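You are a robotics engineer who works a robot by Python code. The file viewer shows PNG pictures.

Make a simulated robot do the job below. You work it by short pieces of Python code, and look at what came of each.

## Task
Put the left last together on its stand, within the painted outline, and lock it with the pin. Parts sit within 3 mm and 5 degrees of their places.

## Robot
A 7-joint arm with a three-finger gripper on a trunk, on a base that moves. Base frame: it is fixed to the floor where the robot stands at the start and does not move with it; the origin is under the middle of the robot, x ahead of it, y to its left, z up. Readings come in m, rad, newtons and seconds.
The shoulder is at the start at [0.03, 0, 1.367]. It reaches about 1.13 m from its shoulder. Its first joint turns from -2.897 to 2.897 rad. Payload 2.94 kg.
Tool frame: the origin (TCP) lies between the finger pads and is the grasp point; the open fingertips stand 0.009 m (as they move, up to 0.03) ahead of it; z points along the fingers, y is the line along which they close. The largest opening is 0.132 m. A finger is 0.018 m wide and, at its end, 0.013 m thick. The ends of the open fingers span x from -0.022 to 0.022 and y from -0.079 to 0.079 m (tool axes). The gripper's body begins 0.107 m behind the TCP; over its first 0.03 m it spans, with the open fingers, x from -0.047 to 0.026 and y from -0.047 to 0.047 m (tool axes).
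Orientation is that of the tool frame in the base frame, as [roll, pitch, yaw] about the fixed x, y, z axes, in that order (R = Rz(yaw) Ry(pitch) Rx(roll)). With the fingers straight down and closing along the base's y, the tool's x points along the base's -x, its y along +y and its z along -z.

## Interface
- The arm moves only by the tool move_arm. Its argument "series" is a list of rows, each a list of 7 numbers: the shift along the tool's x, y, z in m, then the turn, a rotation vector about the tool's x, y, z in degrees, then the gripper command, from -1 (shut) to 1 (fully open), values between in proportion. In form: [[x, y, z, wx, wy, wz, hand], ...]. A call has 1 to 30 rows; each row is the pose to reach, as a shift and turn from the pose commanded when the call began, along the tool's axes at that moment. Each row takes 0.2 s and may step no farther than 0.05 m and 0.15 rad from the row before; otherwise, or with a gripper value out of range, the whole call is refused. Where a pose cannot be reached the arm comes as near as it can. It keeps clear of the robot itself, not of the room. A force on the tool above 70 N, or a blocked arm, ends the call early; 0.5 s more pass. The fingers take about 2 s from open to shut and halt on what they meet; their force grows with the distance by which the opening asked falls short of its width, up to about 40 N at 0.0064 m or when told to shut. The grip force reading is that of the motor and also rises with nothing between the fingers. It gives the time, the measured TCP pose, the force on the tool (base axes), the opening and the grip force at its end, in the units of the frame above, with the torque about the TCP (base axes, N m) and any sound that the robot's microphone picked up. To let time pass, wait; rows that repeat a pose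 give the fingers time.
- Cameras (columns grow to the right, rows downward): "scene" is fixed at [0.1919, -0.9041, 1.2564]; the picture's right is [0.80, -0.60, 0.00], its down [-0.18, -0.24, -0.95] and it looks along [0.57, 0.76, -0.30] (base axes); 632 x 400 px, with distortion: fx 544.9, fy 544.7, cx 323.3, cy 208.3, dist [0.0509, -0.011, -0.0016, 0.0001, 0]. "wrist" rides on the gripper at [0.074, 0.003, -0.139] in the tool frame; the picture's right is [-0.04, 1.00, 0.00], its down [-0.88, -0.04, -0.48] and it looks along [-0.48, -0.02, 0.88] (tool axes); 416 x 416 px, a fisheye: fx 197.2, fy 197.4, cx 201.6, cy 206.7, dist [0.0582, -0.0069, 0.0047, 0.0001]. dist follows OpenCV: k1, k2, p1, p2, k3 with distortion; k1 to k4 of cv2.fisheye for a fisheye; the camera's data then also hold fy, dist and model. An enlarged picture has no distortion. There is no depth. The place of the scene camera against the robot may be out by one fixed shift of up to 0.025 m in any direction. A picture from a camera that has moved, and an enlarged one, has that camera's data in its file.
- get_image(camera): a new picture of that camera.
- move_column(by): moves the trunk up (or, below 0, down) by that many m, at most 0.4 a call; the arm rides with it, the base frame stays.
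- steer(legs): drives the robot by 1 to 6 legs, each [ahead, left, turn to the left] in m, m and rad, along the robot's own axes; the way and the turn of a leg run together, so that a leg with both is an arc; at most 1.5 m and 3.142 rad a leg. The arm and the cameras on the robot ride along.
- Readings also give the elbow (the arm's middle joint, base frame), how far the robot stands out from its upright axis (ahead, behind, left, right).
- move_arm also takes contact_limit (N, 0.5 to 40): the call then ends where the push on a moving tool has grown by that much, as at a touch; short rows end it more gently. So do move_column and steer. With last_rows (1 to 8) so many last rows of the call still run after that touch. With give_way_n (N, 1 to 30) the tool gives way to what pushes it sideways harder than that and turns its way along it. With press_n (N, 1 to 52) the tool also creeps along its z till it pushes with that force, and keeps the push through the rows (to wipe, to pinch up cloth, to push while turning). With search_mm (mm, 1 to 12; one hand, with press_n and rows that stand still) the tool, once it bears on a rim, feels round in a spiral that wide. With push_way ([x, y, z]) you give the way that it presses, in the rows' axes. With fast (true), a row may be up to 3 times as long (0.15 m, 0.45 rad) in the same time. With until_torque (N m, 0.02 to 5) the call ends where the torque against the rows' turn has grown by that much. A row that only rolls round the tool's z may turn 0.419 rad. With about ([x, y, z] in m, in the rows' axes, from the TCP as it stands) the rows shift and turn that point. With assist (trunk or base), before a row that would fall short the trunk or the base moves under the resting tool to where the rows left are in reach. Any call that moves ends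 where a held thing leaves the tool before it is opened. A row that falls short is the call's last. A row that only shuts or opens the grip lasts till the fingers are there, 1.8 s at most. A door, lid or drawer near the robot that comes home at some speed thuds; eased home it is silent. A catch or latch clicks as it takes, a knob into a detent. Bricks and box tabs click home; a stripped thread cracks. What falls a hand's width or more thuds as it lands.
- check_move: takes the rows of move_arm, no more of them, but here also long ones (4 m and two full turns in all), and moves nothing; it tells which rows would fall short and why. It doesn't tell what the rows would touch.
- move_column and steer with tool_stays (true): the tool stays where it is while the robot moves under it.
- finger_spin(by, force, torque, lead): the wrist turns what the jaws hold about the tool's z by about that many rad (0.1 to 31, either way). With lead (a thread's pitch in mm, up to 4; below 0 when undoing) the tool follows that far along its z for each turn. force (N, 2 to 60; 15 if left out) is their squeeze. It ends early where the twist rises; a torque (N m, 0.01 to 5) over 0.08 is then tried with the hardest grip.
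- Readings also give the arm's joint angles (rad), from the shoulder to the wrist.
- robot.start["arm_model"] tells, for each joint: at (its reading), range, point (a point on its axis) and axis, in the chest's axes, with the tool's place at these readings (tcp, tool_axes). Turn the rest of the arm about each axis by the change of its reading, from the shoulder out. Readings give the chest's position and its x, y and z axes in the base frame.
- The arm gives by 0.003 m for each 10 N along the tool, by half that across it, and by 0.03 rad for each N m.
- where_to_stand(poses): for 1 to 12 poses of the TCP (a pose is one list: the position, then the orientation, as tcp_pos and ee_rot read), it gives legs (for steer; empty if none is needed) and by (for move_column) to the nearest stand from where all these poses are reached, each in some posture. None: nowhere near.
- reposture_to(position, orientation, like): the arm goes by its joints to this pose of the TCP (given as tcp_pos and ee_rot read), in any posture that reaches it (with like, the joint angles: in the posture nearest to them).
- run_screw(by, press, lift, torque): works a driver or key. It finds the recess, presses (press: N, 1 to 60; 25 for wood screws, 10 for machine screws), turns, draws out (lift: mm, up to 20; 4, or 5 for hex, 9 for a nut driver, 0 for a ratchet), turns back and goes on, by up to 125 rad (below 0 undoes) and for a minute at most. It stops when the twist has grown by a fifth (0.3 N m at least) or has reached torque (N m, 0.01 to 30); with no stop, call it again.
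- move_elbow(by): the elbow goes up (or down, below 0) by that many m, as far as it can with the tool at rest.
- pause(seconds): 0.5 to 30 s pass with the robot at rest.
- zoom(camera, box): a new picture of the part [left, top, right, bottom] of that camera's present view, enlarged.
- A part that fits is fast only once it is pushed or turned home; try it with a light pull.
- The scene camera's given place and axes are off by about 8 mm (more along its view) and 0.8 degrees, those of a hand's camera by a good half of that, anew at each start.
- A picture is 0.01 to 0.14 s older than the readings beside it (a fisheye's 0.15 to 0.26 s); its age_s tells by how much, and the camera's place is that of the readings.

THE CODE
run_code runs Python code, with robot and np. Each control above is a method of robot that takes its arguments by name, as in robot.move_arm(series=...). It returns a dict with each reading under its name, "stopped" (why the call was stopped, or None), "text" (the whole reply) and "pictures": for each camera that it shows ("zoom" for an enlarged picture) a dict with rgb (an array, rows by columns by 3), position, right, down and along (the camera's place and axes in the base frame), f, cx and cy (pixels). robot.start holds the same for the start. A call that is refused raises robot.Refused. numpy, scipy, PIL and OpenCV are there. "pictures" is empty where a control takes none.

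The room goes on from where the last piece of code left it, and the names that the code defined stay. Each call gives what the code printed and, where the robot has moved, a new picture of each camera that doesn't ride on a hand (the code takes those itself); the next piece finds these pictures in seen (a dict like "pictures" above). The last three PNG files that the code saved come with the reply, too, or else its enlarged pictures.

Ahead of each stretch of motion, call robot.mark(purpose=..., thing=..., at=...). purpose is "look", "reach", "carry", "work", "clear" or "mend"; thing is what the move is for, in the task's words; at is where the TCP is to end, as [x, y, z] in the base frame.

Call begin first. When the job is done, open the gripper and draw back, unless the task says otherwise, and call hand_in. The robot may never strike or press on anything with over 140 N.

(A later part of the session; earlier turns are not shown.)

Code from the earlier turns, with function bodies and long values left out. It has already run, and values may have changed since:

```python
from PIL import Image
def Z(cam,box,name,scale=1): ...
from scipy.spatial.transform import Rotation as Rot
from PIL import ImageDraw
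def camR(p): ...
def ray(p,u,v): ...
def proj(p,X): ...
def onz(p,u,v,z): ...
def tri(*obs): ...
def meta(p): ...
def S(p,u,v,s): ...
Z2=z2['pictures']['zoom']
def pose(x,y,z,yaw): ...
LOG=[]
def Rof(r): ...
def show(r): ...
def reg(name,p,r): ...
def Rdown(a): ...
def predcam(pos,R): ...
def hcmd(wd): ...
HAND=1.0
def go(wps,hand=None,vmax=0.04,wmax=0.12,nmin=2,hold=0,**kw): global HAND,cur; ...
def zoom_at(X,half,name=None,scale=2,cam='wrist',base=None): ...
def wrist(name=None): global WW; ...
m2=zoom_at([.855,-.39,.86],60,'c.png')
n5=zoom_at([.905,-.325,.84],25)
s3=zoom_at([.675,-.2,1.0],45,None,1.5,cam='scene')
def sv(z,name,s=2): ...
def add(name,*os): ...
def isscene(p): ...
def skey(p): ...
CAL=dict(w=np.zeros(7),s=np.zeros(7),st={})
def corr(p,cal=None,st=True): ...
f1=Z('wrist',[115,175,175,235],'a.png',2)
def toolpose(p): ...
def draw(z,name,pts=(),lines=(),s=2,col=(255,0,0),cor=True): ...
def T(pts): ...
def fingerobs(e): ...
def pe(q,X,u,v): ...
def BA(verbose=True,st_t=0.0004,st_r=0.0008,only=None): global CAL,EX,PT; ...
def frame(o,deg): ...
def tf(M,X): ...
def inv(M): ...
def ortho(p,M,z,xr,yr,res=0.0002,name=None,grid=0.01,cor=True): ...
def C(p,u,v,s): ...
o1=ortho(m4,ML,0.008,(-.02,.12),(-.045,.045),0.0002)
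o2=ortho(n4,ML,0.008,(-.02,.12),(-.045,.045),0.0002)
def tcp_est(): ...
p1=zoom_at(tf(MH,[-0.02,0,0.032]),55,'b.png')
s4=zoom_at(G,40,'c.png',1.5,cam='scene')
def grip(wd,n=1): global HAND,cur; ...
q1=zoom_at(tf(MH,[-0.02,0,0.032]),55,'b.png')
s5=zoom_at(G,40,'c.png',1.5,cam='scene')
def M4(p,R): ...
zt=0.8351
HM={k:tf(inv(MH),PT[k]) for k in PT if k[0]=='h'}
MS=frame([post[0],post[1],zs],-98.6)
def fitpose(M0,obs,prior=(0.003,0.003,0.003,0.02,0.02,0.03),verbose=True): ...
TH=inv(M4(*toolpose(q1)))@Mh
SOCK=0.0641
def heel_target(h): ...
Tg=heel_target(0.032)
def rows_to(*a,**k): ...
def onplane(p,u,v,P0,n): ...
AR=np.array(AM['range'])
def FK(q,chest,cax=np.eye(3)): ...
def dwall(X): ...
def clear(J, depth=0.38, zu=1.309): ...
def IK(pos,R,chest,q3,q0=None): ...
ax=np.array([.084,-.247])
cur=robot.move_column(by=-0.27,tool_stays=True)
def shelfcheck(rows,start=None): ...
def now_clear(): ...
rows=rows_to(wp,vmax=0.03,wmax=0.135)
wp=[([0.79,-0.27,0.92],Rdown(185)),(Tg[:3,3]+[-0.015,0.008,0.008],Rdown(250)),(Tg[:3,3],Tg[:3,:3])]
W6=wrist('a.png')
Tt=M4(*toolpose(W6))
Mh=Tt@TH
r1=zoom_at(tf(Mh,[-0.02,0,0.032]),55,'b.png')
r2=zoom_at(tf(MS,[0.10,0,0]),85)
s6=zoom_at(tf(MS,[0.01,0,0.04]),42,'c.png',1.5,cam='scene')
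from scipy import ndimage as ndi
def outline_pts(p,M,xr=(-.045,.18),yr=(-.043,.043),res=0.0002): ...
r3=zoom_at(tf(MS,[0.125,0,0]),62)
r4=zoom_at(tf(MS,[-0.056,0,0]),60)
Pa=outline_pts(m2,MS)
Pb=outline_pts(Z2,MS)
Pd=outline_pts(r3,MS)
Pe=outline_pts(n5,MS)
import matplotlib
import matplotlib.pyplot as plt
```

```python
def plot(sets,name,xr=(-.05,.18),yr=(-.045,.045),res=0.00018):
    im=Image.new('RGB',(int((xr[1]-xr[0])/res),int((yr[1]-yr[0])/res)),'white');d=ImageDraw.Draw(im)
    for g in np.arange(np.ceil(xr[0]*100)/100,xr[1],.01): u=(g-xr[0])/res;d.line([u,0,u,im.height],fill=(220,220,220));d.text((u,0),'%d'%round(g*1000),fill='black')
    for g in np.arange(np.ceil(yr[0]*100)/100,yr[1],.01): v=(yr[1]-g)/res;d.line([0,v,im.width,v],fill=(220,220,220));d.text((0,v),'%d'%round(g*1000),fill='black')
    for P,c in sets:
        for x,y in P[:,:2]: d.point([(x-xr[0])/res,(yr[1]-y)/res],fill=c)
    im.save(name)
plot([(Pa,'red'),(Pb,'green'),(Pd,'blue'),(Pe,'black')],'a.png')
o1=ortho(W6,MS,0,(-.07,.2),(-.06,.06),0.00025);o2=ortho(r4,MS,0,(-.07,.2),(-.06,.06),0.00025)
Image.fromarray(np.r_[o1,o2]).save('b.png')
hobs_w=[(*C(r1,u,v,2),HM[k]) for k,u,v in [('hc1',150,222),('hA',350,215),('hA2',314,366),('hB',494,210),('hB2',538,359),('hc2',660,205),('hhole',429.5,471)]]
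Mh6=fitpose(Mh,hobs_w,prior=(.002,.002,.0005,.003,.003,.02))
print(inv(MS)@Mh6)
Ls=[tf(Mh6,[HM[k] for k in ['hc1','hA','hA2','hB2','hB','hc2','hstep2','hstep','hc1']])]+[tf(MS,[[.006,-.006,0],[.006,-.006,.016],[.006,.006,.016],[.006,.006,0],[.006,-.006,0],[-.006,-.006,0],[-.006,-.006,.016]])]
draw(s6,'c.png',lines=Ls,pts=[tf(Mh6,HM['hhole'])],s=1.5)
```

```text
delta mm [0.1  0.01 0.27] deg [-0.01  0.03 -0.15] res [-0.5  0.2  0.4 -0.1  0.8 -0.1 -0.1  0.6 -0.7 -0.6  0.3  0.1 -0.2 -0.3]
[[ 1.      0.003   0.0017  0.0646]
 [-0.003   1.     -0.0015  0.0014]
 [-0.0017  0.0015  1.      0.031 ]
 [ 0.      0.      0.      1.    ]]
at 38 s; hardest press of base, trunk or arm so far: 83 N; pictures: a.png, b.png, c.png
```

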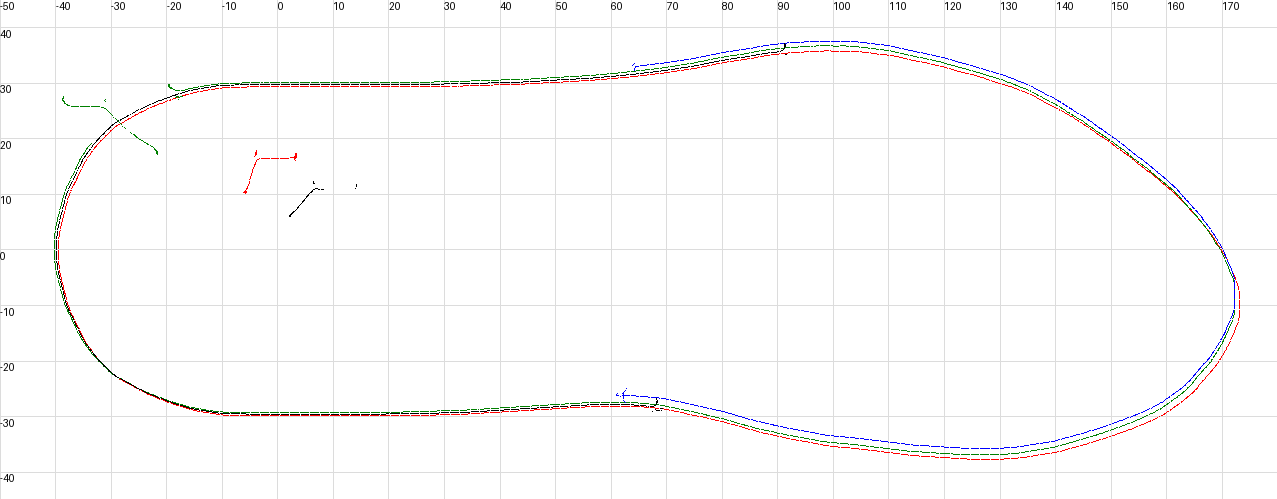

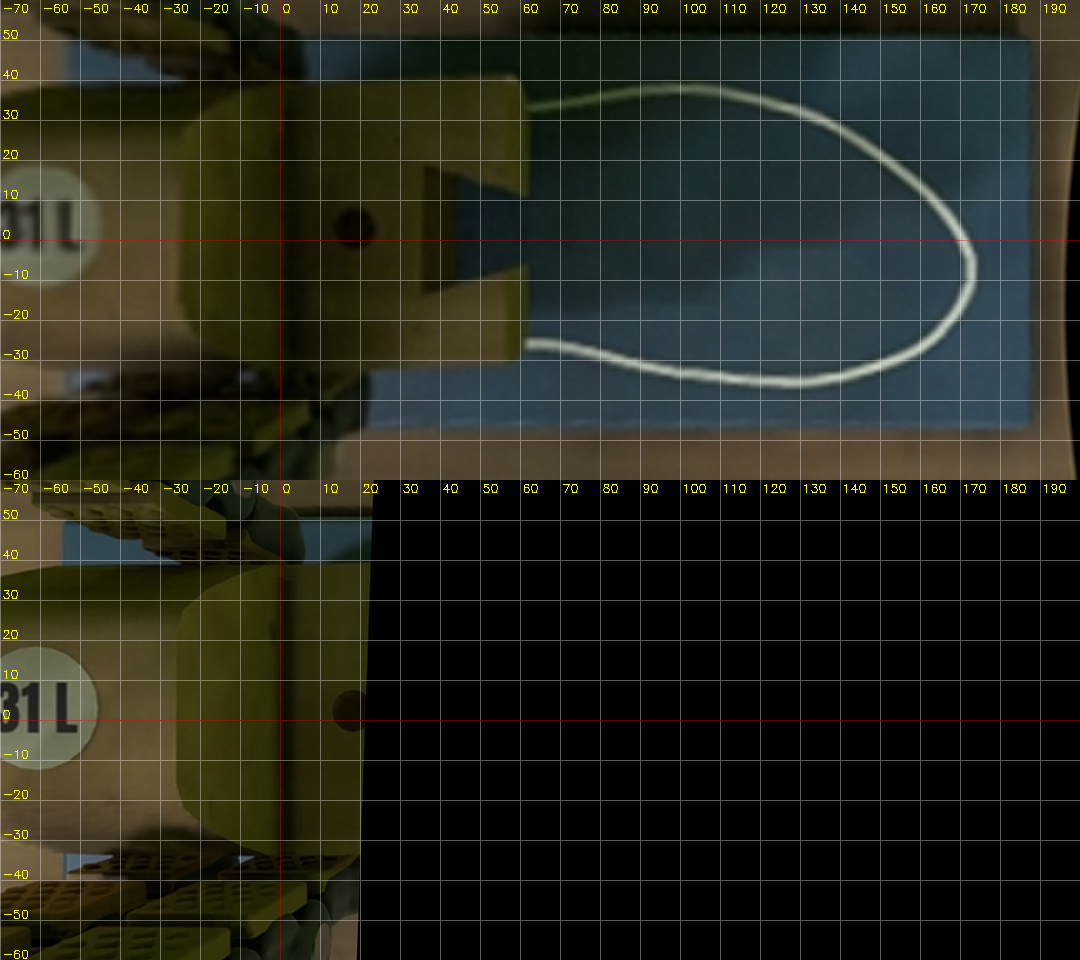

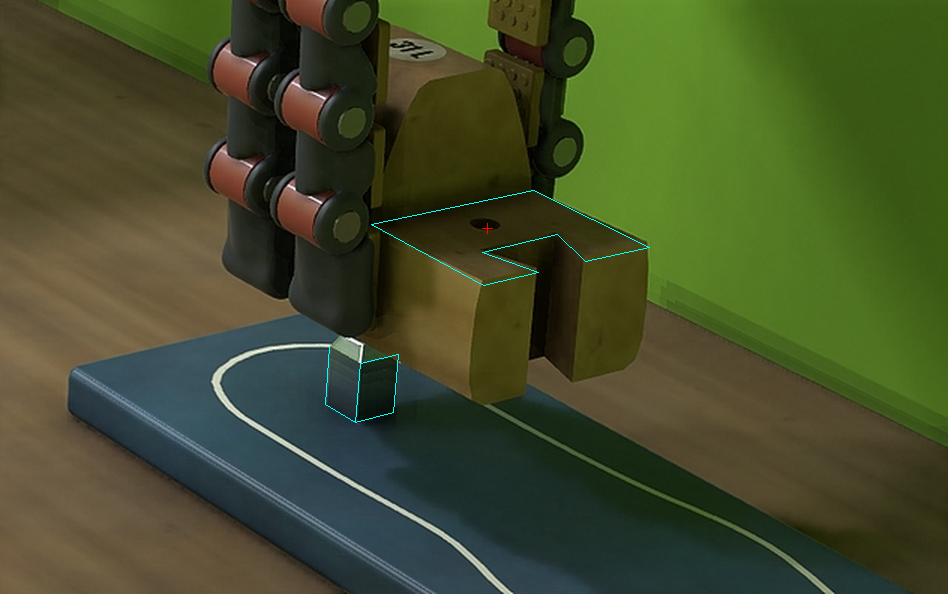

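```python
def shift(d,n,rv=(0,0,0),hand=None,hold=0,**kw):
    """relative move in base axes (m, degrees)"""
    global cur,HAND
    R0=Rof(cur);h=HAND if hand is None else hand
    rows=[[*map(float,R0.T@np.array(d)*(i+1)/n),*map(float,R0.T@np.array(rv,float)*(i+1)/n),h] for i in range(n)]
    rows+=[rows[-1]]*hold
    cur=robot.move_arm(series=rows,**kw);HAND=h;LOG.append(cur['text']);show(cur);return cur
shift([0,0,-0.036],9,rv=(0,0,0.1),contact_limit=8)
now_clear()
W7=wrist()
s7=zoom_at(tf(MS,[0.02,0,0.025]),42,'c.png',1.5,cam='scene')
r5=zoom_at(tf(MS,[0.05,0,0.032]),62,'b.png')
```

```text
t 40.4 stop None 
 pos [0.9035, -0.3322, 0.8709] rot [-3.136, -0.002, -1.724] F [-0.2, 0.4, 3.4] T [0.04, 0.09, 0.01] w 0.0525 g 39.7 
 q [0.105, 0.806, 0.253, 0.757, -0.002, 1.312, -1.522]
shelf clearance of axis 0.124 chest z 0.9772
at 40 s; hardest press of base, trunk or arm so far: 83 N; pictures: scene, c.png, b.png
```

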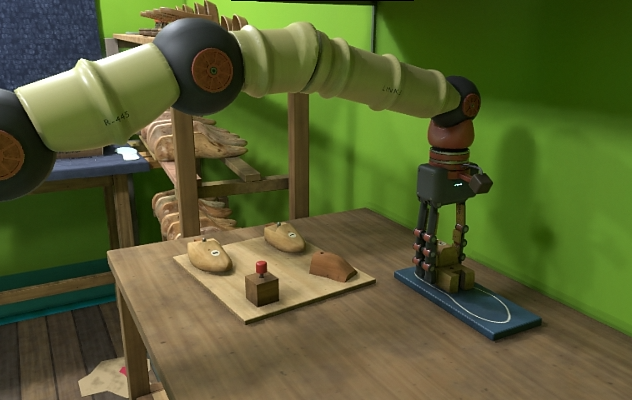

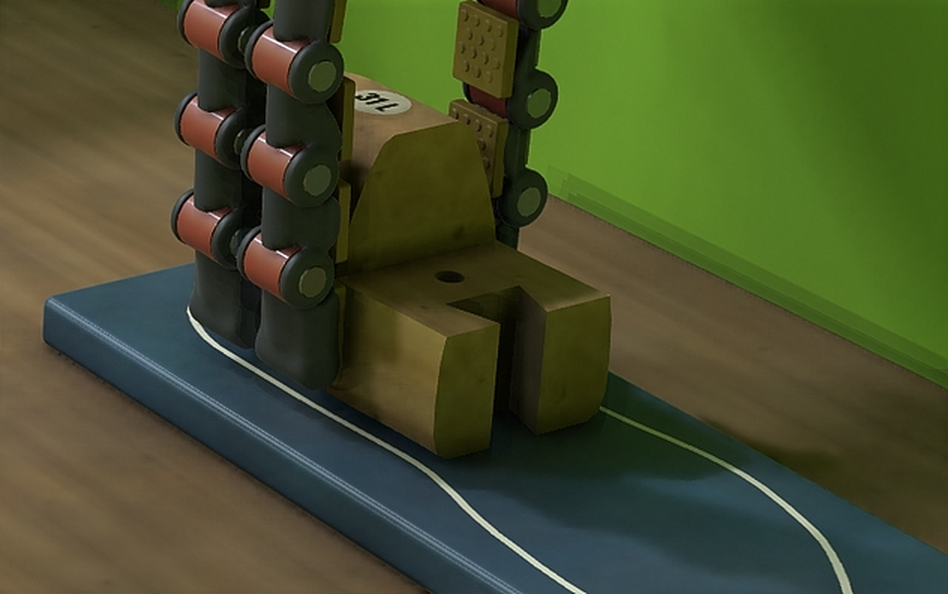

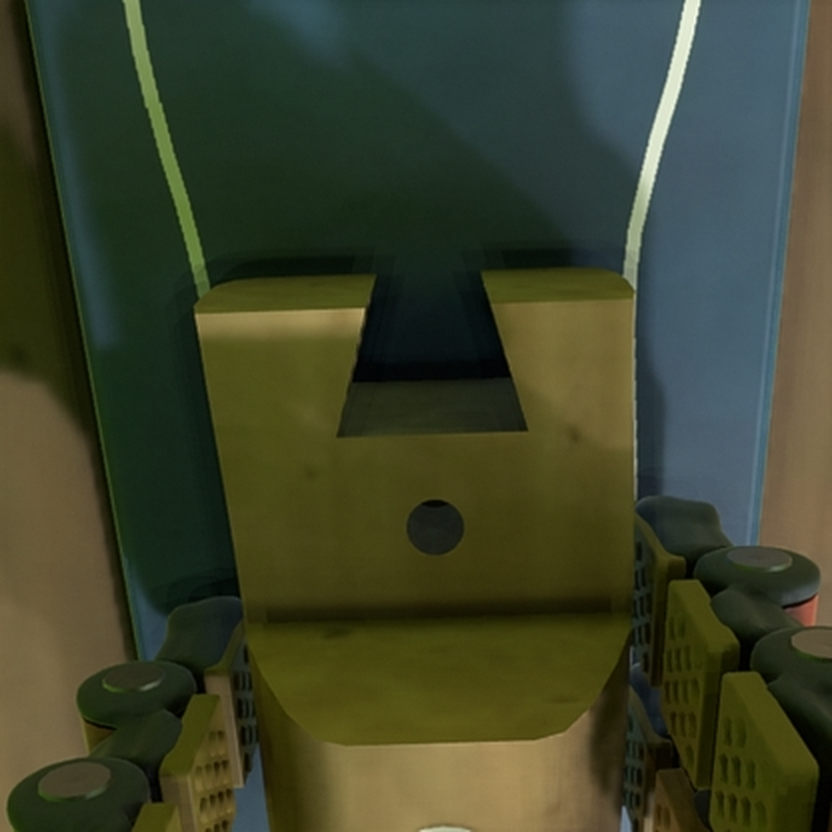

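```python
print(cur['text'])
sob=[(*C(s7,u,v,1.5),X) for u,v,X in [(447,337,HM['hc2']),(500,322,HM['hB']),(445,302,HM['hB2']),(519,285,HM['hA2']),(547,310,HM['hA']),(610,295,HM['hc1']),(450,277,HM['hhole']),(490,449,[0,-.0071,0]),(536,435,[0,.0071,0])]]
M0=MS@frame([SOCK,0,0],0)
Mh7=fitpose(M0,sob,prior=(.001,.001,.003,.01,.01,.02));print(inv(MS)@Mh7)
hobs_w=[(*C(r5,u,v,2),HM[k]) for k,u,v in [('hc1',195,314),('hA',366,308),('hA2',336,437),('hB',492,303),('hB2',528,431),('hc2',635,298),('hhole',435.5,527)]]
Mh7w=fitpose(M0,hobs_w,prior=(.003,.003,.002,.003,.003,.02));print(inv(MS)@Mh7w)
Pf=outline_pts(r5,MS);plot([(Pb,'green'),(Pf,'blue'),(Pe,'black'),(Pa,'red')],'a.png')
```

```text
time_s: 40.4
tcp_pos: [0.9035, -0.3322, 0.8709]
ee_rot: [-3.136, -0.002, -1.724]
contact_force: [-0.2, 0.4, 3.4]
ft_torque: [0.04, 0.09, 0.01]
width: 0.0525
grip_force: 39.7
joint angles: [0.105, 0.806, 0.253, 0.757, -0.002, 1.312, -1.522]
elbow: [0.4853, -0.2874, 1.2052]
joints allow a turn about the tool's z of: [4.538, -1.396]
trunk travel left (down, up): [-0.041, 0.499]
robot x, y, heading: [0.0842, -0.2473, -0.006]
stands out: [0.871, 0.284, 0.27, 0.27]
chest position: [0.088, -0.2481, 0.9772]
chest axes: [[1.0, 0.0, -0.0064], [0.0, 1.0, -0.0003], [0.0064, 0.0003, 1.0]]
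hardest press of base, trunk or arm so far: 83 N
stops so far: 1
delta mm [0.98 0.38 0.44] deg [-0.15 -0.67  0.14] res [-0.2 -0.3  0.3  1.   0.1  0.7 -0.  -0.8 -0.1  1.   0.2  0.7 -0.5  0.2  0.1 -1.8 -0.1 -0.8]
[[ 0.9999 -0.0024 -0.0116  0.0651]
 [ 0.0024  1.      0.0027  0.0004]
 [ 0.0116 -0.0027  0.9999  0.0004]
 [ 0.      0.      0.      1.    ]]
delta mm [ 0.31 -0.29  1.17] deg [-0.02  0.   -0.18] res [-0.6 -0.   0.8 -0.4  0.7  0.2 -0.6  0.4 -0.1 -0.4 -0.1  0.2 -0.1  0.1]
[[ 1.      0.0032  0.0001  0.0644]
 [-0.0032  1.      0.0003 -0.0003]
 [-0.0001 -0.0003  1.      0.0012]
 [ 0.      0.      0.      1.    ]]
at 40 s; hardest press of base, trunk or arm so far: 83 N; pictures: a.png
```

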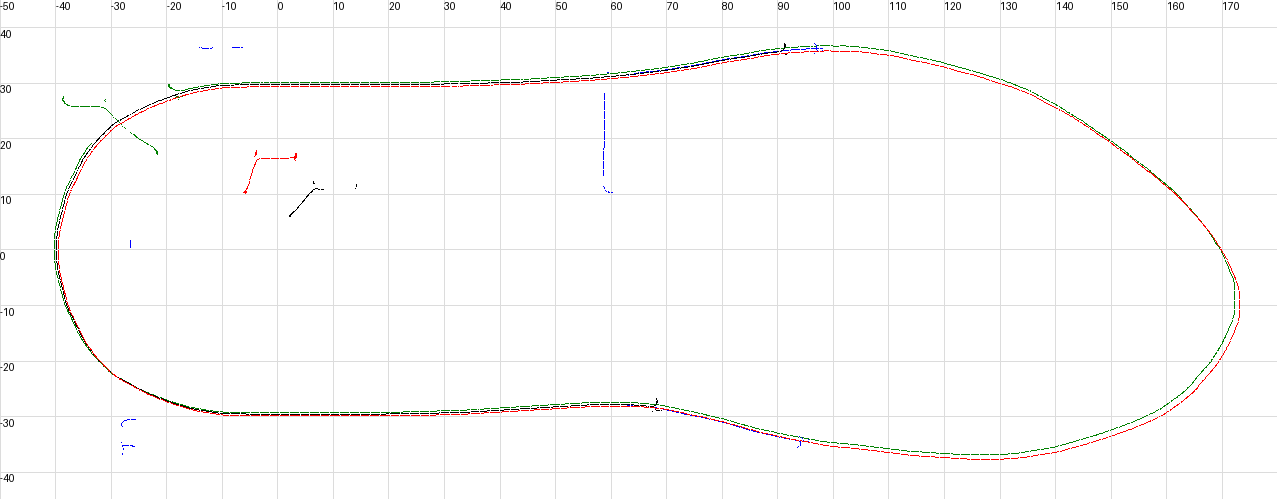

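```python
# fingertip depth at the openings seen so far (scene camera)
for p,uv,st_,yy,xx in [(s4,(560,384),p1,0.0318+0.006,-0.022),(s5,(540,389),q1,0.026+0.006,-0.022),(s3,(597,359),f1,0.042+0.007,-0.022)]:
    tp,tR=toolpose(st_);X=onplane(*C(p,*uv,1.5),tp+tR@[xx,0,0],tR[:,0]);print(tR.T@(X-tp))
d=PT['L c2']-PT['L c1'];angL=np.degrees(np.arctan2(d[1],d[0]))-90
ML=frame([*((PT['L t1']+PT['L t2'])/2)[:2],zt],angL); off=tf(inv(ML),PT['L c1'])[0]; ML=frame(tf(ML,[off,0,0]),angL);print(ML[:3,3],angL)
robot.mark(purpose='clear',thing='heel part',at=[0.9035,-0.325,0.93])
grip(0.075)
GL=tf(ML,[0.038,0,0.023]);print(GL)
p0=np.array(cur['tcp_pos'])
wp=[(p0+[0.002,0.012,0.05],Rdown(261.3)),(p0+[0.0,0.05,0.064],Rdown(250)),([0.85,-0.16,0.93],Rdown(175)),(GL+[0,0,0.06],Rdown(angL+180))]
rows=rows_to(wp,vmax=0.03,wmax=0.135,hand=hcmd(0.085));print(len(rows),shelfcheck(rows));print(robot.check_move(series=rows)['text']);print(np.array(rows)[:7].round(3))
```

```text
[-0.022   0.0381  0.0223]
[-0.022   0.0325  0.0231]
[-0.022   0.0497  0.0185]
[0.779  0.0175 0.8351] -83.3859226975796
t 41.8 stop None 
 pos [0.9045, -0.3324, 0.8711] rot [-3.139, -0.002, -1.724] F [0.5, 0.1, -0.2] T [-0.02, 0.0, 0.0] w 0.0753 g 0.4 
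 q [0.105, 0.808, 0.251, 0.756, -0.002, 1.316, -1.522]
[ 0.7834 -0.0202  0.8581]
25 [np.float64(0.09), np.float64(0.068)]
every row is in reach
[[-0.002 -0.    -0.01  -0.03  -0.023 -0.016  0.288]
 [-0.007 -0.    -0.03  -0.09  -0.07  -0.047  0.288]
 [-0.022  0.002 -0.053 -0.151 -0.111  2.872  0.288]
 [-0.045  0.007 -0.062 -0.159 -0.101 10.555  0.288]
 [-0.06   0.014 -0.064 -0.166 -0.09  18.239  0.288]
 [-0.071  0.022 -0.063 -0.172 -0.079 25.922  0.288]
 [-0.083  0.029 -0.063 -0.178 -0.068 33.606  0.288]]
at 42 s; hardest press of base, trunk or arm so far: 83 N; pictures: scene
```

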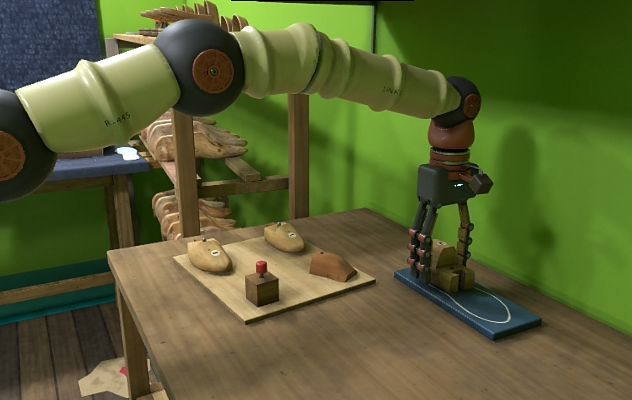

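```python
GL=tf(ML,[0.038,0,0.027])
robot.mark(purpose='reach',thing='forepart of the left last',at=list(map(float,GL)))
wp[-1]=(GL+[0,0,0.055],Rdown(angL+180))
go(wp,vmax=0.03,wmax=0.135,hand=hcmd(0.088));now_clear()
W8=wrist('a.png');R8=cur
u1=zoom_at(tf(ML,[0.012,0,0.03]),42,'b.png')
u2=zoom_at(tf(ML,[0.05,0,0.02]),62,'c.png')
u3=zoom_at([.765,-.195,.85],30)
u4=zoom_at(tf(MS,[0.03,0,0.03]),25)
s8=zoom_at(tf(MS,[0.02,0,0.025]),42,None,1.5,cam='scene')
```

```text
t 48.0 stop None 
 pos [0.7792, -0.0191, 0.9137] rot [3.14, 0.008, 1.692] F [0.8, 0.5, -0.2] T [0.0, 0.01, 0.02] w 0.088 g 0.0 
 q [-0.332, 0.478, 0.37, 1.082, -0.009, 1.206, 1.785]
shelf clearance of axis 0.118 chest z 0.9766
at 48 s; hardest press of base, trunk or arm so far: 83 N; pictures: scene, a.png, b.png, c.png
```

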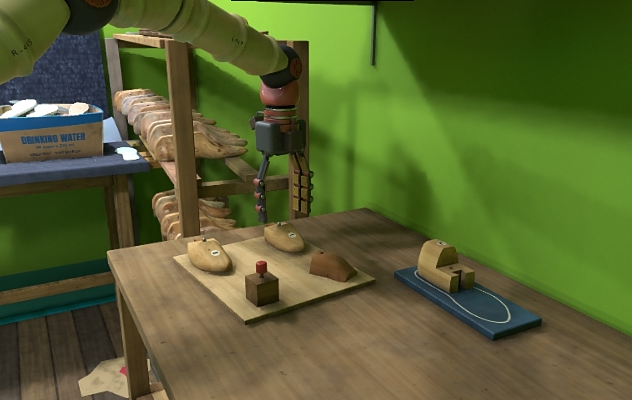

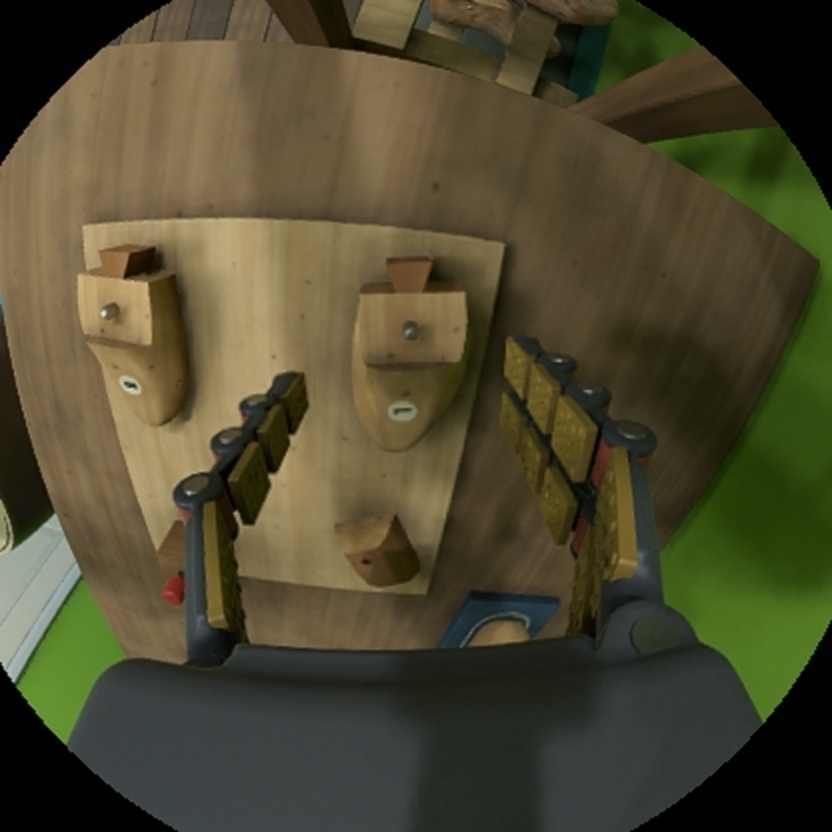

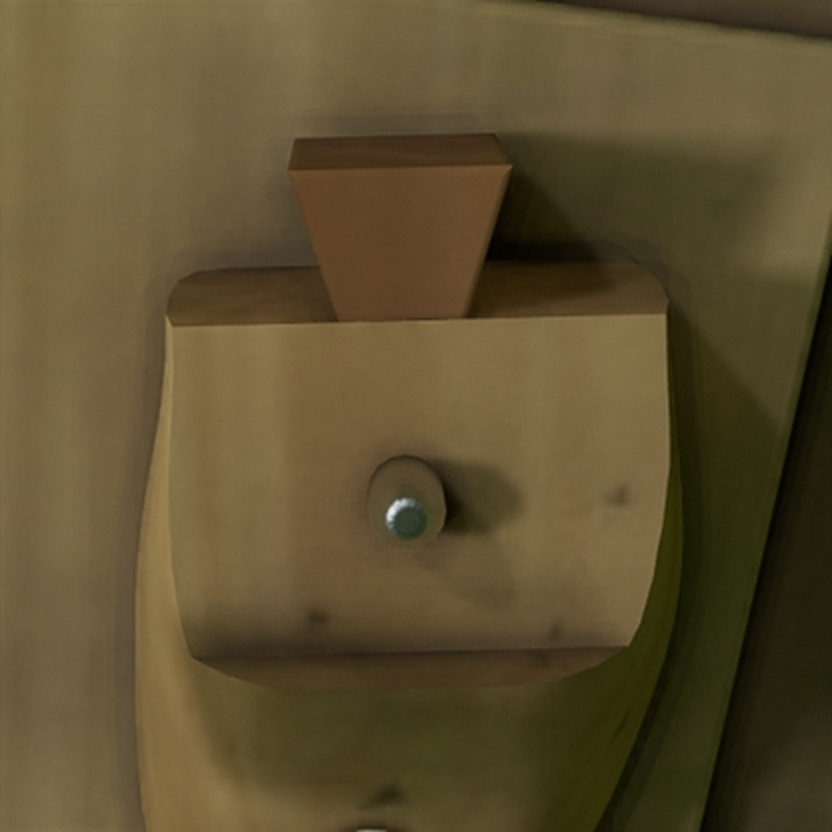

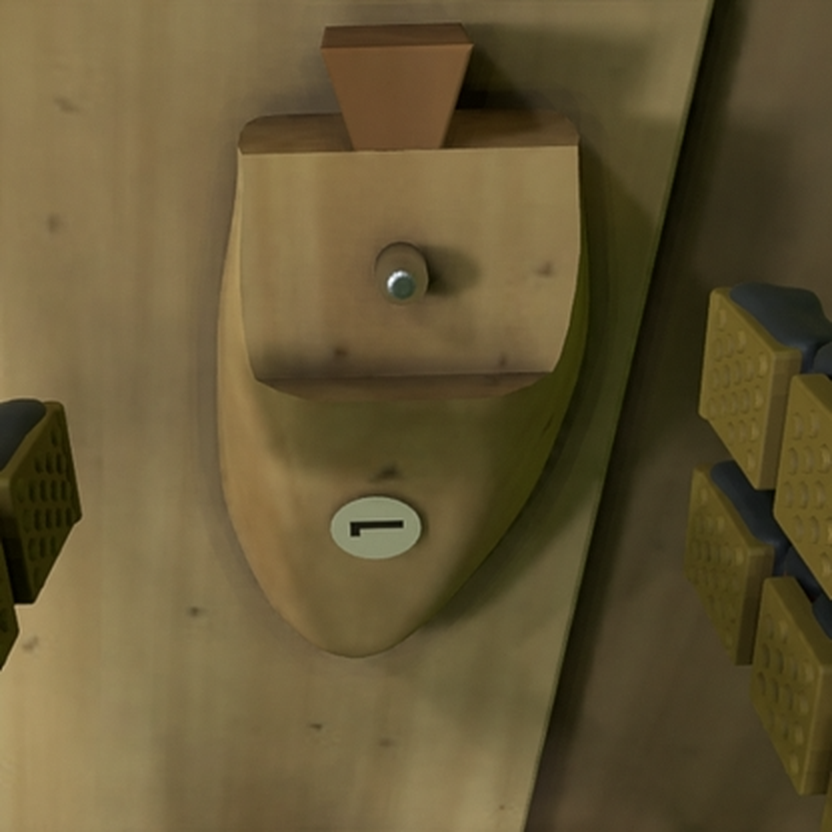

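```python
add('L t1',S(u1,289,170,2));add('L t2',S(u1,513,164,2));add('L c1',S(u1,173,326,2));add('L c2',S(u1,667,314,2));add('L step',S(u1,191,658,2));add('L dowel',S(u1,406,521,2));add('L label',S(u2,376,527,2))
sv(u3,'a.png');sv(s8,'b.png',1.5)
BA(st_t=0.0007,st_r=0.0018,only=['L ','post','block','cube top'])
d=PT['L c2']-PT['L c1'];angL=np.degrees(np.arctan2(d[1],d[0]))-90
ML=frame([*((PT['L t1']+PT['L t2'])/2)[:2],PT['L c1'][2]-0.032],angL); off=tf(inv(ML),PT['L c1'])[0]; ML=frame(tf(ML,[off,0,0]),angL);print(ML[:3,3],angL)
for k in PT:
    if k[0]=='L': print(k,tf(inv(ML),PT[k]))
for u,v in [(295,140),(495,134)]: print('tenon low',tf(inv(ML),onplane(*C(u1,u,v,2),tf(ML,[-.0143,0,0]),ML[:3,0])))
for u,v in [(337,321),(468,318),(630,645)]: print('top',tf(inv(ML),onz(*C(u1,u,v,2),ML[2,3]+0.0318)))
for u,v in [(317,266),(490,260)]: print('low root',tf(inv(ML),onplane(*C(u1,u,v,2),tf(ML,[0,0,0]),ML[:3,0])))
ortho(u2,ML,0.01,(-.02,.11),(-.045,.045),0.00015,'c.png');
```

```text
res hc1 [ 0.7092 -0.1343  1.1387] [ 1.7 -0. ]
rms 0.5409426412686484
w [-0.0028  0.0034 -0.001   0.0003  0.0097 -0.0058 -0.0011] 
 sd [0.0003 0.001  0.0019 0.0017 0.0016 0.0013 0.0022]
s [ 0.0172  0.0016  0.0131 -0.0051  0.0037 -0.0067  0.0004] 
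 sd [0.0015 0.0026 0.0036 0.002  0.0017 0.0016 0.0029]
ex [ 0.0422  0.016   0.0436 -0.0076  0.0087  0.013   0.01    0.055  -0.0112  0.0557 -0.0372]
[ 0.1313 -0.3274  1.2768] [-0.0022 -0.0009 -0.0004  0.0023  0.0006  0.0001]
[ 0.2126 -0.5761  1.2765] [-0.      0.0001  0.      0.0005 -0.      0.0006]
[ 0.5358 -0.2691  1.2009] [-0.0001  0.0001  0.0002 -0.0002  0.0001  0.0008]
[ 0.7092 -0.1343  1.1387] [-0.0001  0.0001 -0.0005 -0.0005 -0.0006 -0.0013]
[ 0.72   -0.1159  1.0054] [-0.0001 -0.0007  0.0014  0.0002  0.0012  0.0006]
[0.7719 0.0555 1.0528] [ 0.0005  0.0003 -0.0002  0.0005 -0.0006  0.0005]
cube top near [ 0.5972 -0.2251  0.8759]
cube top left [ 0.5983 -0.1856  0.8755]
cube top right [ 0.6364 -0.2263  0.8757]
cube top far [ 0.6376 -0.1868  0.8759]
L label [ 0.7805 -0.0497  0.8646]
post bot near [ 0.8971 -0.3253  0.8413]
post bot left [ 0.8989 -0.3137  0.841 ]
post sh near [ 0.8968 -0.3251  0.8572]
post sh left [ 0.8988 -0.3135  0.8568]
block hole [ 0.7649 -0.1705  0.87  ]
block bl [ 0.7377 -0.1689  0.8364]
block fl [ 0.7653 -0.2365  0.8364]
L step [ 0.7582 -0.0222  0.8682]
L c1 [0.755  0.0133 0.868 ]
L c2 [0.8047 0.0188 0.8679]
L t1 [0.7657 0.0291 0.8673]
L t2 [0.7874 0.0315 0.8673]
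L dowel [ 0.7799 -0.0017  0.878 ]
post bot far [ 0.9104 -0.3154  0.8412]
post sh far [ 0.9102 -0.3149  0.8573]
[0.7781 0.0159 0.836 ] -83.7059102667879
L label [ 0.0655 -0.0049  0.0286]
L step [ 0.0356 -0.024   0.0322]
L c1 [ 0.     -0.0232  0.032 ]
L c2 [0.     0.0267 0.0319]
L t1 [-0.0144 -0.0109  0.0313]
L t2 [-0.0145  0.0109  0.0313]
L dowel [ 0.0177 -0.0002  0.042 ]
tenon low [-0.0143 -0.011   0.0055]
tenon low [-0.0143  0.0111  0.0046]
top [-0.0001 -0.0067  0.0318]
top [-0.      0.0066  0.0318]
top [0.0356 0.0246 0.0318]
low root [ 0.     -0.0092  0.0002]
low root [ 0.      0.011  -0.0009]
at 48 s; hardest press of base, trunk or arm so far: 83 N; pictures: a.png, b.png, c.png
```

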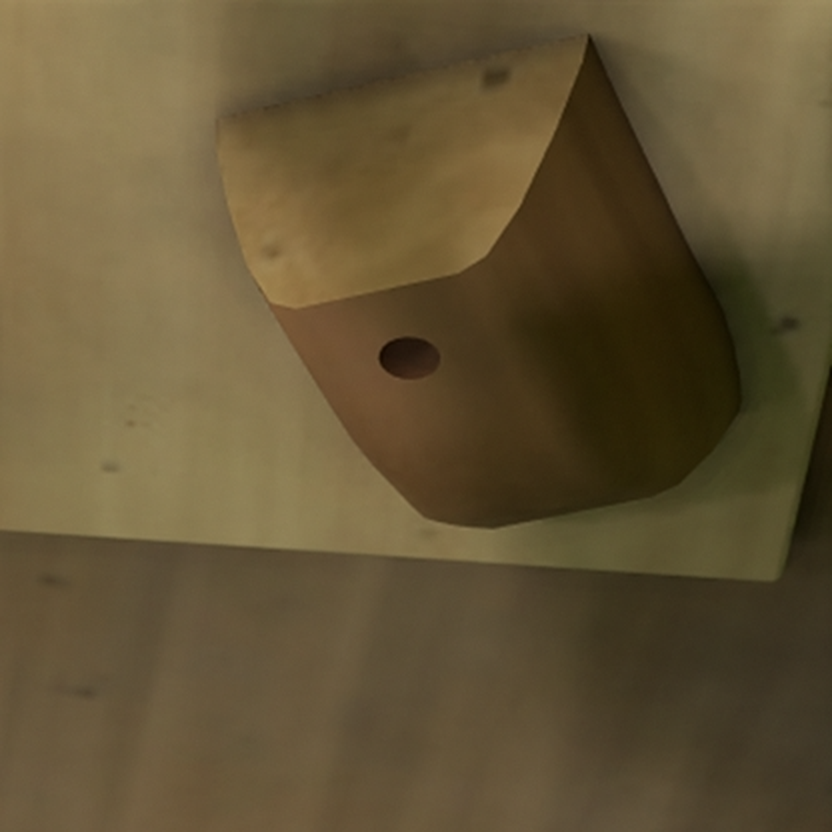

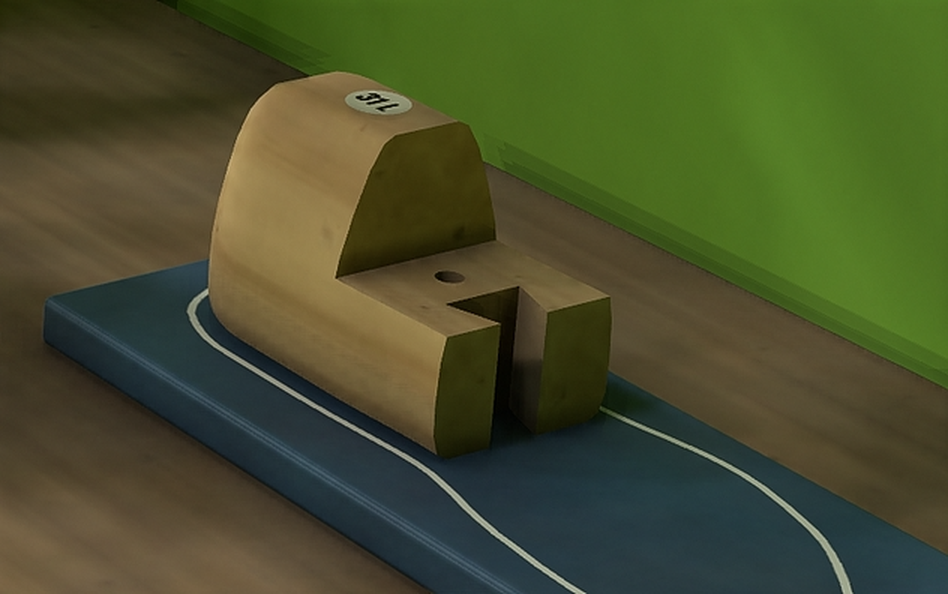

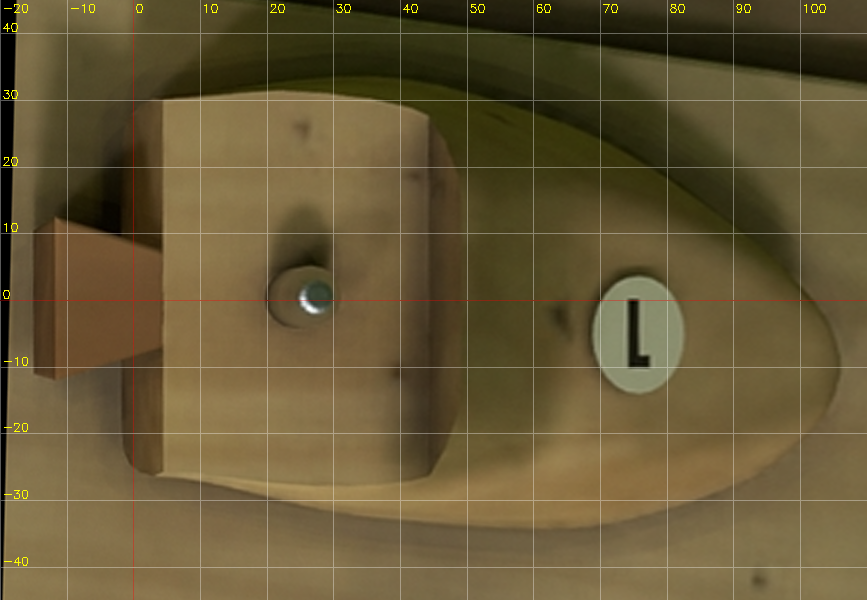

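```python
def toolpose_c(p):
    """tool pose consistent with the corrected camera of this station"""
    tp,tR=toolpose(p)
    if skey(p) in CAL['st']:
        e=CAL['st'][skey(p)];Re=Rot.from_rotvec(e[3:]).as_matrix();c=np.array(p['position'])
        return c+e[:3]+Re@(tp-c),Re@tR
    return tp,tR
def rel_target(Tnow,Tgoal):
    """goal in terms of the present reading, given a camera-based present pose"""
    Tr=M4(np.array(cur['tcp_pos']),Rof(cur));T=Tr@inv(Tnow)@Tgoal;return T[:3,3],T[:3,:3]
LM={k:tf(inv(ML),PT[k]) for k in PT if k[0]=='L'}
GL=tf(ML,[0.037,0.0007,0.027])
pg,Rg=rel_target(M4(*toolpose_c(W8)),M4(GL,Rdown(angL+180)));print(GL,pg)
go([(pg,Rg)],hand=hcmd(0.080),vmax=0.018)
W9=wrist('a.png')
v1=zoom_at(tf(ML,[0.012,0,0.03]),55,'b.png')
s9=zoom_at(GL,33,'c.png',1.5,cam='scene')
```

```text
[ 0.7829 -0.0208  0.863 ] [ 0.7834 -0.0205  0.8633]
t 49.5 stop None 
 pos [0.7839, -0.0209, 0.8629] rot [-3.138, -0.003, 1.681] F [0.5, 1.2, 0.3] T [0.0, 0.04, -0.03] w 0.0798 g 0.1 
 q [-0.325, 0.511, 0.407, 1.096, 0.003, 1.122, 1.782]
at 49 s; hardest press of base, trunk or arm so far: 83 N; pictures: scene, a.png, b.png, c.png
```

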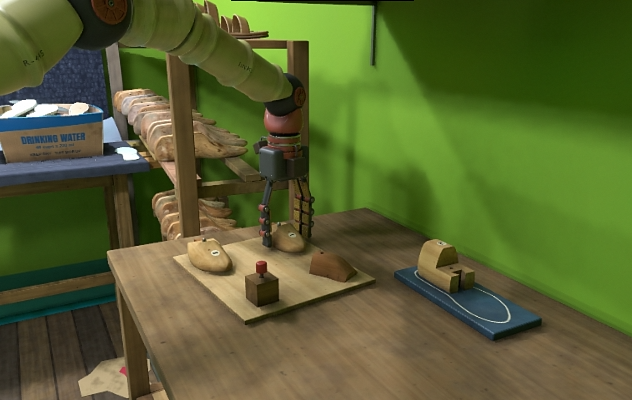

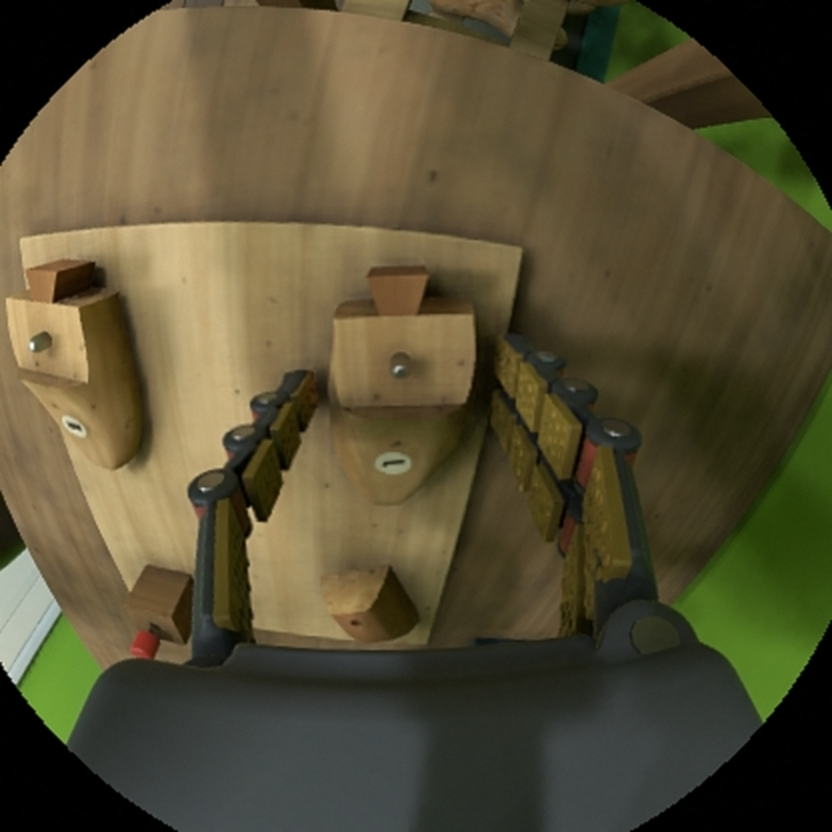

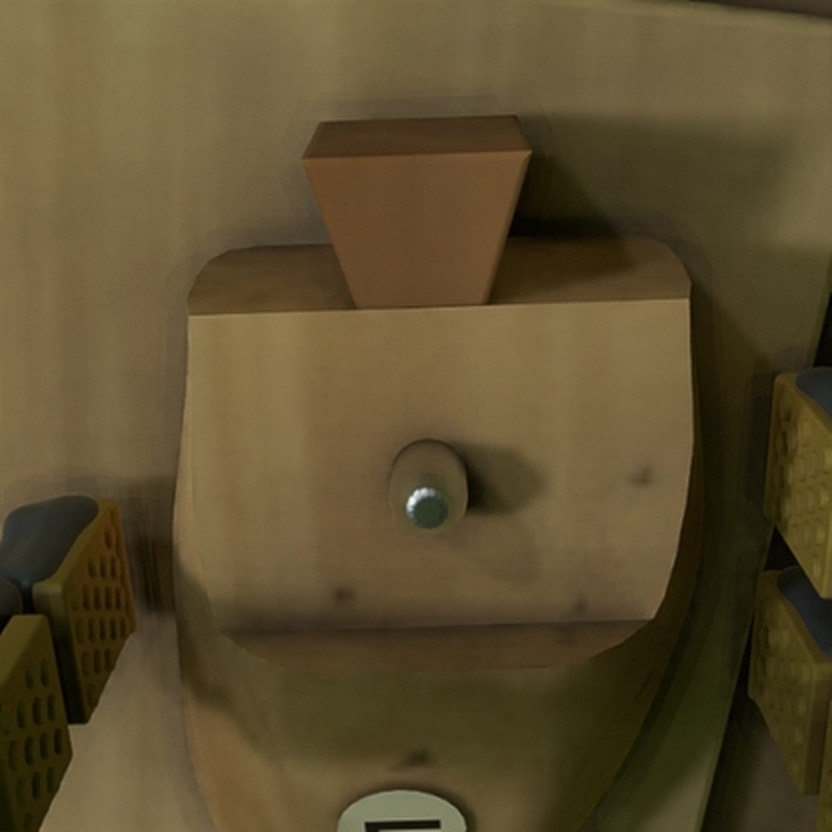

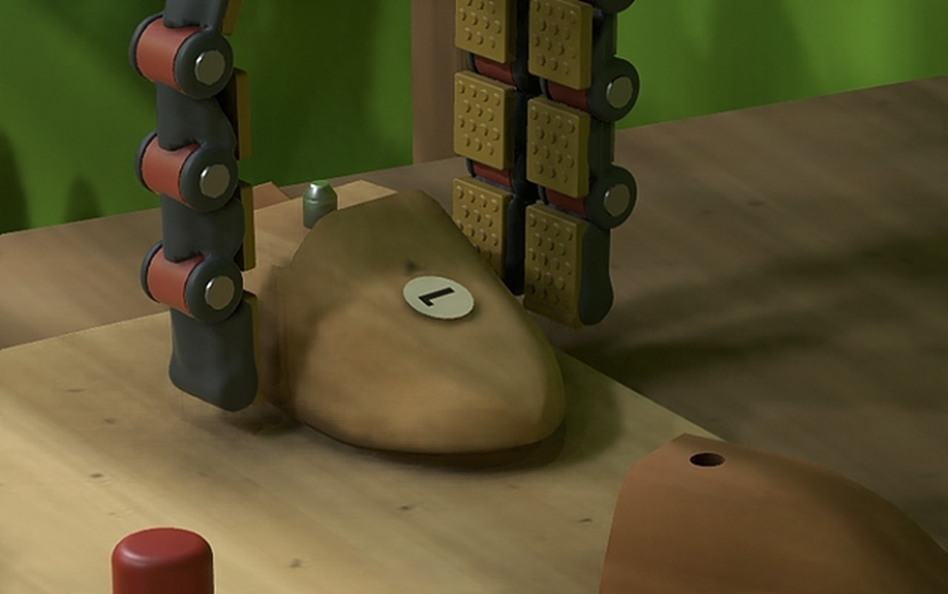

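```python
grip(0.052)
W10=wrist()
v2=zoom_at(tf(ML,[0.012,0,0.03]),55,'b.png')
s10=zoom_at(GL,33,'c.png',1.5,cam='scene')
```

```text
t 50.4 stop None 
 pos [0.7843, -0.0208, 0.8633] rot [-3.138, -0.001, 1.681] F [-0.5, 0.1, 0.4] T [-0.01, -0.03, -0.02] w 0.0652 g 33.1 
 q [-0.325, 0.513, 0.405, 1.094, 0.003, 1.124, 1.782]
at 50 s; hardest press of base, trunk or arm so far: 83 N; pictures: scene, b.png, c.png
```

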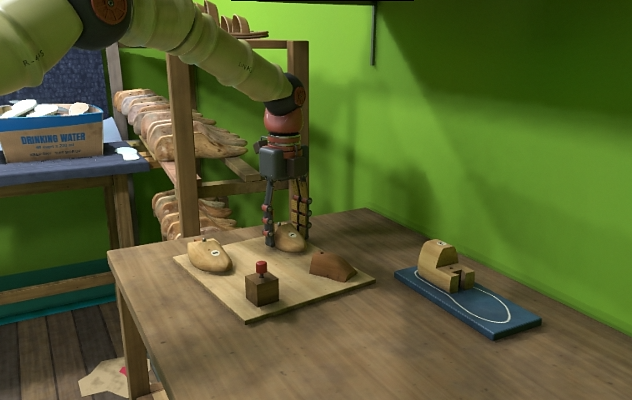

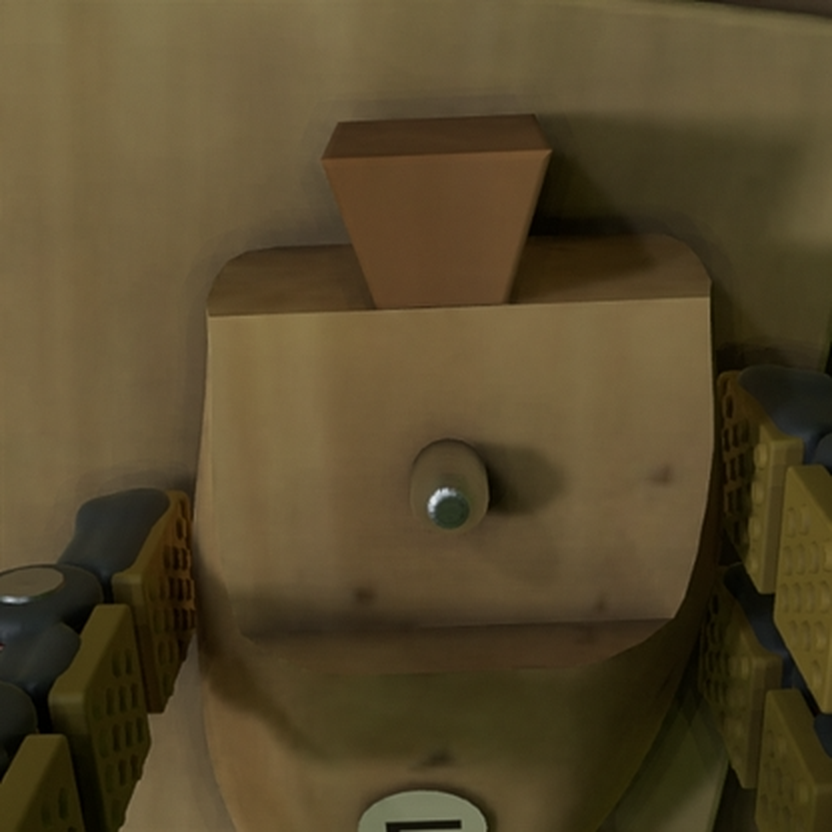

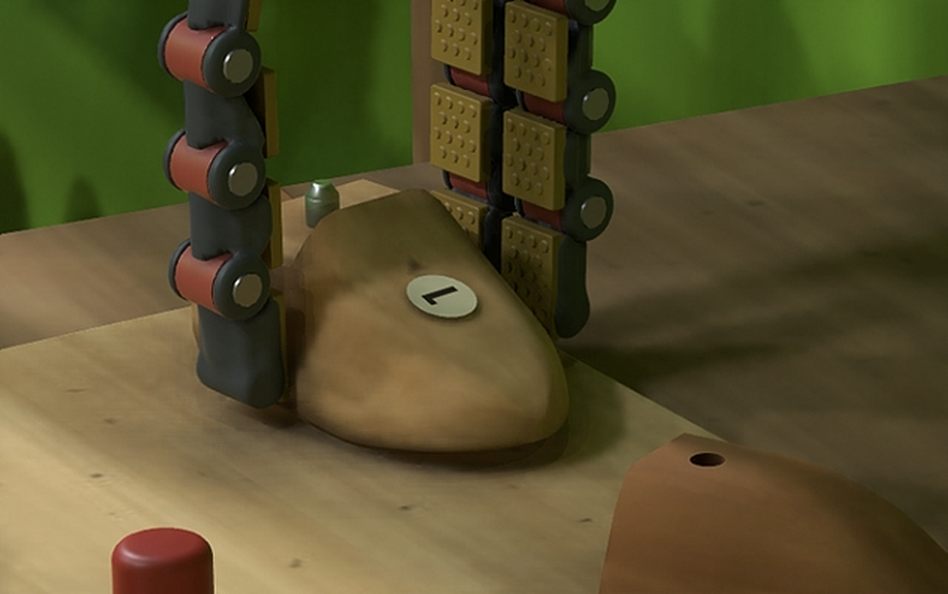

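```python
def fit_inhand(p,model,picks,M0,prior,s=2):
    """pose of the part in the tool frame, from one wrist zoom (no station term)"""
    q=corr(p,st=False);M=fitpose(M0,[(q,*S(p,u,v,s)[1:],model[k]) for k,u,v in picks],prior=prior)
    return inv(M4(*toolpose(p)))@M
TL=fit_inhand(v2,LM,[('L t1',322,158),('L t2',552,151),('L c1',209,317),('L c2',709,296),('L dowel',449,510)],ML,(.003,.003,.001,.004,.004,.03));print(TL)
zs=0.8411
post=(PT['post bot near']+PT['post bot far']+PT['post sh near']+PT['post sh far'])/4
MS=frame([post[0],post[1],zs],-98.6)
MHs=fitpose(MS@frame([0.0644,0,0],0),[(*C(s8,u,v,1.5),X) for u,v,X in [(447,337,HM['hc2']),(500,322,HM['hB']),(445,303,HM['hB2']),(519,286,HM['hA2']),(547,311,HM['hA']),(611,296,HM['hc1']),(449,277,HM['hhole']),(490,448,[0,-.0071,0]),(536,434,[0,.0071,0])]],prior=(.001,.001,.0005,.001,.001,.02))
print(inv(MS)@MHs)
MHs=MS@frame([0.0646,0,0],0)
def fore_target(h): return MHs@frame([0.0002,0,h],0)@inv(TL)
Tg=fore_target(0.040);print(Tg)
robot.mark(purpose='carry',thing='forepart of the left last into the dovetail of the heel',at=list(map(float,fore_target(0)[:3,3])))
p0=np.array(cur['tcp_pos'])
wp=[(p0+[0,0,0.035],Rof(cur)),(p0+[0.003,-0.05,0.062],Rdown(95)),([0.80,-0.37,0.922],Rdown(85)),([0.845,-0.42,0.916],Rdown(82)),(Tg[:3,3],Tg[:3,:3])]
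rows=rows_to(wp,vmax=0.028);print(len(rows),shelfcheck(rows));ck=robot.check_move(series=rows)['text'];print(ck)
print(np.array([p0+Rof(cur)@np.array(r[:3]) for r in rows]))
```

```text
delta mm [ 1.42  1.06 -0.56] deg [-0.12  0.01  0.34] res [ 0.   0.5 -0.5 -1.   0.7 -0.2  0.5  0.4 -0.7  0.3]
[[-1.      0.004   0.0021  0.037 ]
 [ 0.004   1.      0.0007 -0.0001]
 [-0.0021  0.0007 -1.      0.0273]
 [ 0.      0.      0.      1.    ]]
delta mm [0.01 0.49 0.18] deg [-0.   -0.02  0.28] res [-0.2  0.3  0.5  1.4  0.1  0.1  0.1 -1.7  0.1  0.6 -0.   0.2  0.1 -0.3 -0.3 -0.7 -0.4  0.2]
[[ 1.     -0.0048 -0.0003  0.0644]
 [ 0.0048  1.      0.0001  0.0005]
 [ 0.0003 -0.0001  1.      0.0002]
 [ 0.      0.      0.      1.    ]]
[[ 0.1534  0.9882  0.001   0.8883]
 [ 0.9882 -0.1534  0.002  -0.4209]
 [ 0.0021  0.0007 -1.      0.9084]
 [ 0.      0.      0.      1.    ]]
20 [np.float64(0.089), np.float64(0.073)]
every row is in reach
[[ 0.7843 -0.0208  0.8729]
 [ 0.7844 -0.0228  0.8918]
 [ 0.7856 -0.0423  0.9099]
 [ 0.787  -0.0669  0.9219]
 [ 0.7883 -0.0939  0.925 ]
 [ 0.7894 -0.1212  0.9247]
 [ 0.7906 -0.1485  0.9244]
 [ 0.7918 -0.1759  0.9241]
 [ 0.7929 -0.2032  0.9238]
 [ 0.7941 -0.2306  0.9235]
 [ 0.7952 -0.2579  0.9232]
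 [ 0.7964 -0.2852  0.9229]
 [ 0.7976 -0.3126  0.9226]
 [ 0.7987 -0.3399  0.9223]
 [ 0.802  -0.367   0.9218]
 [ 0.8174 -0.3893  0.9197]
 [ 0.8358 -0.4093  0.9172]
 [ 0.86   -0.4201  0.9133]
 [ 0.8789 -0.4207  0.91  ]
 [ 0.8883 -0.4209  0.9084]]
at 50 s; hardest press of base, trunk or arm so far: 83 N; pictures: scene
```

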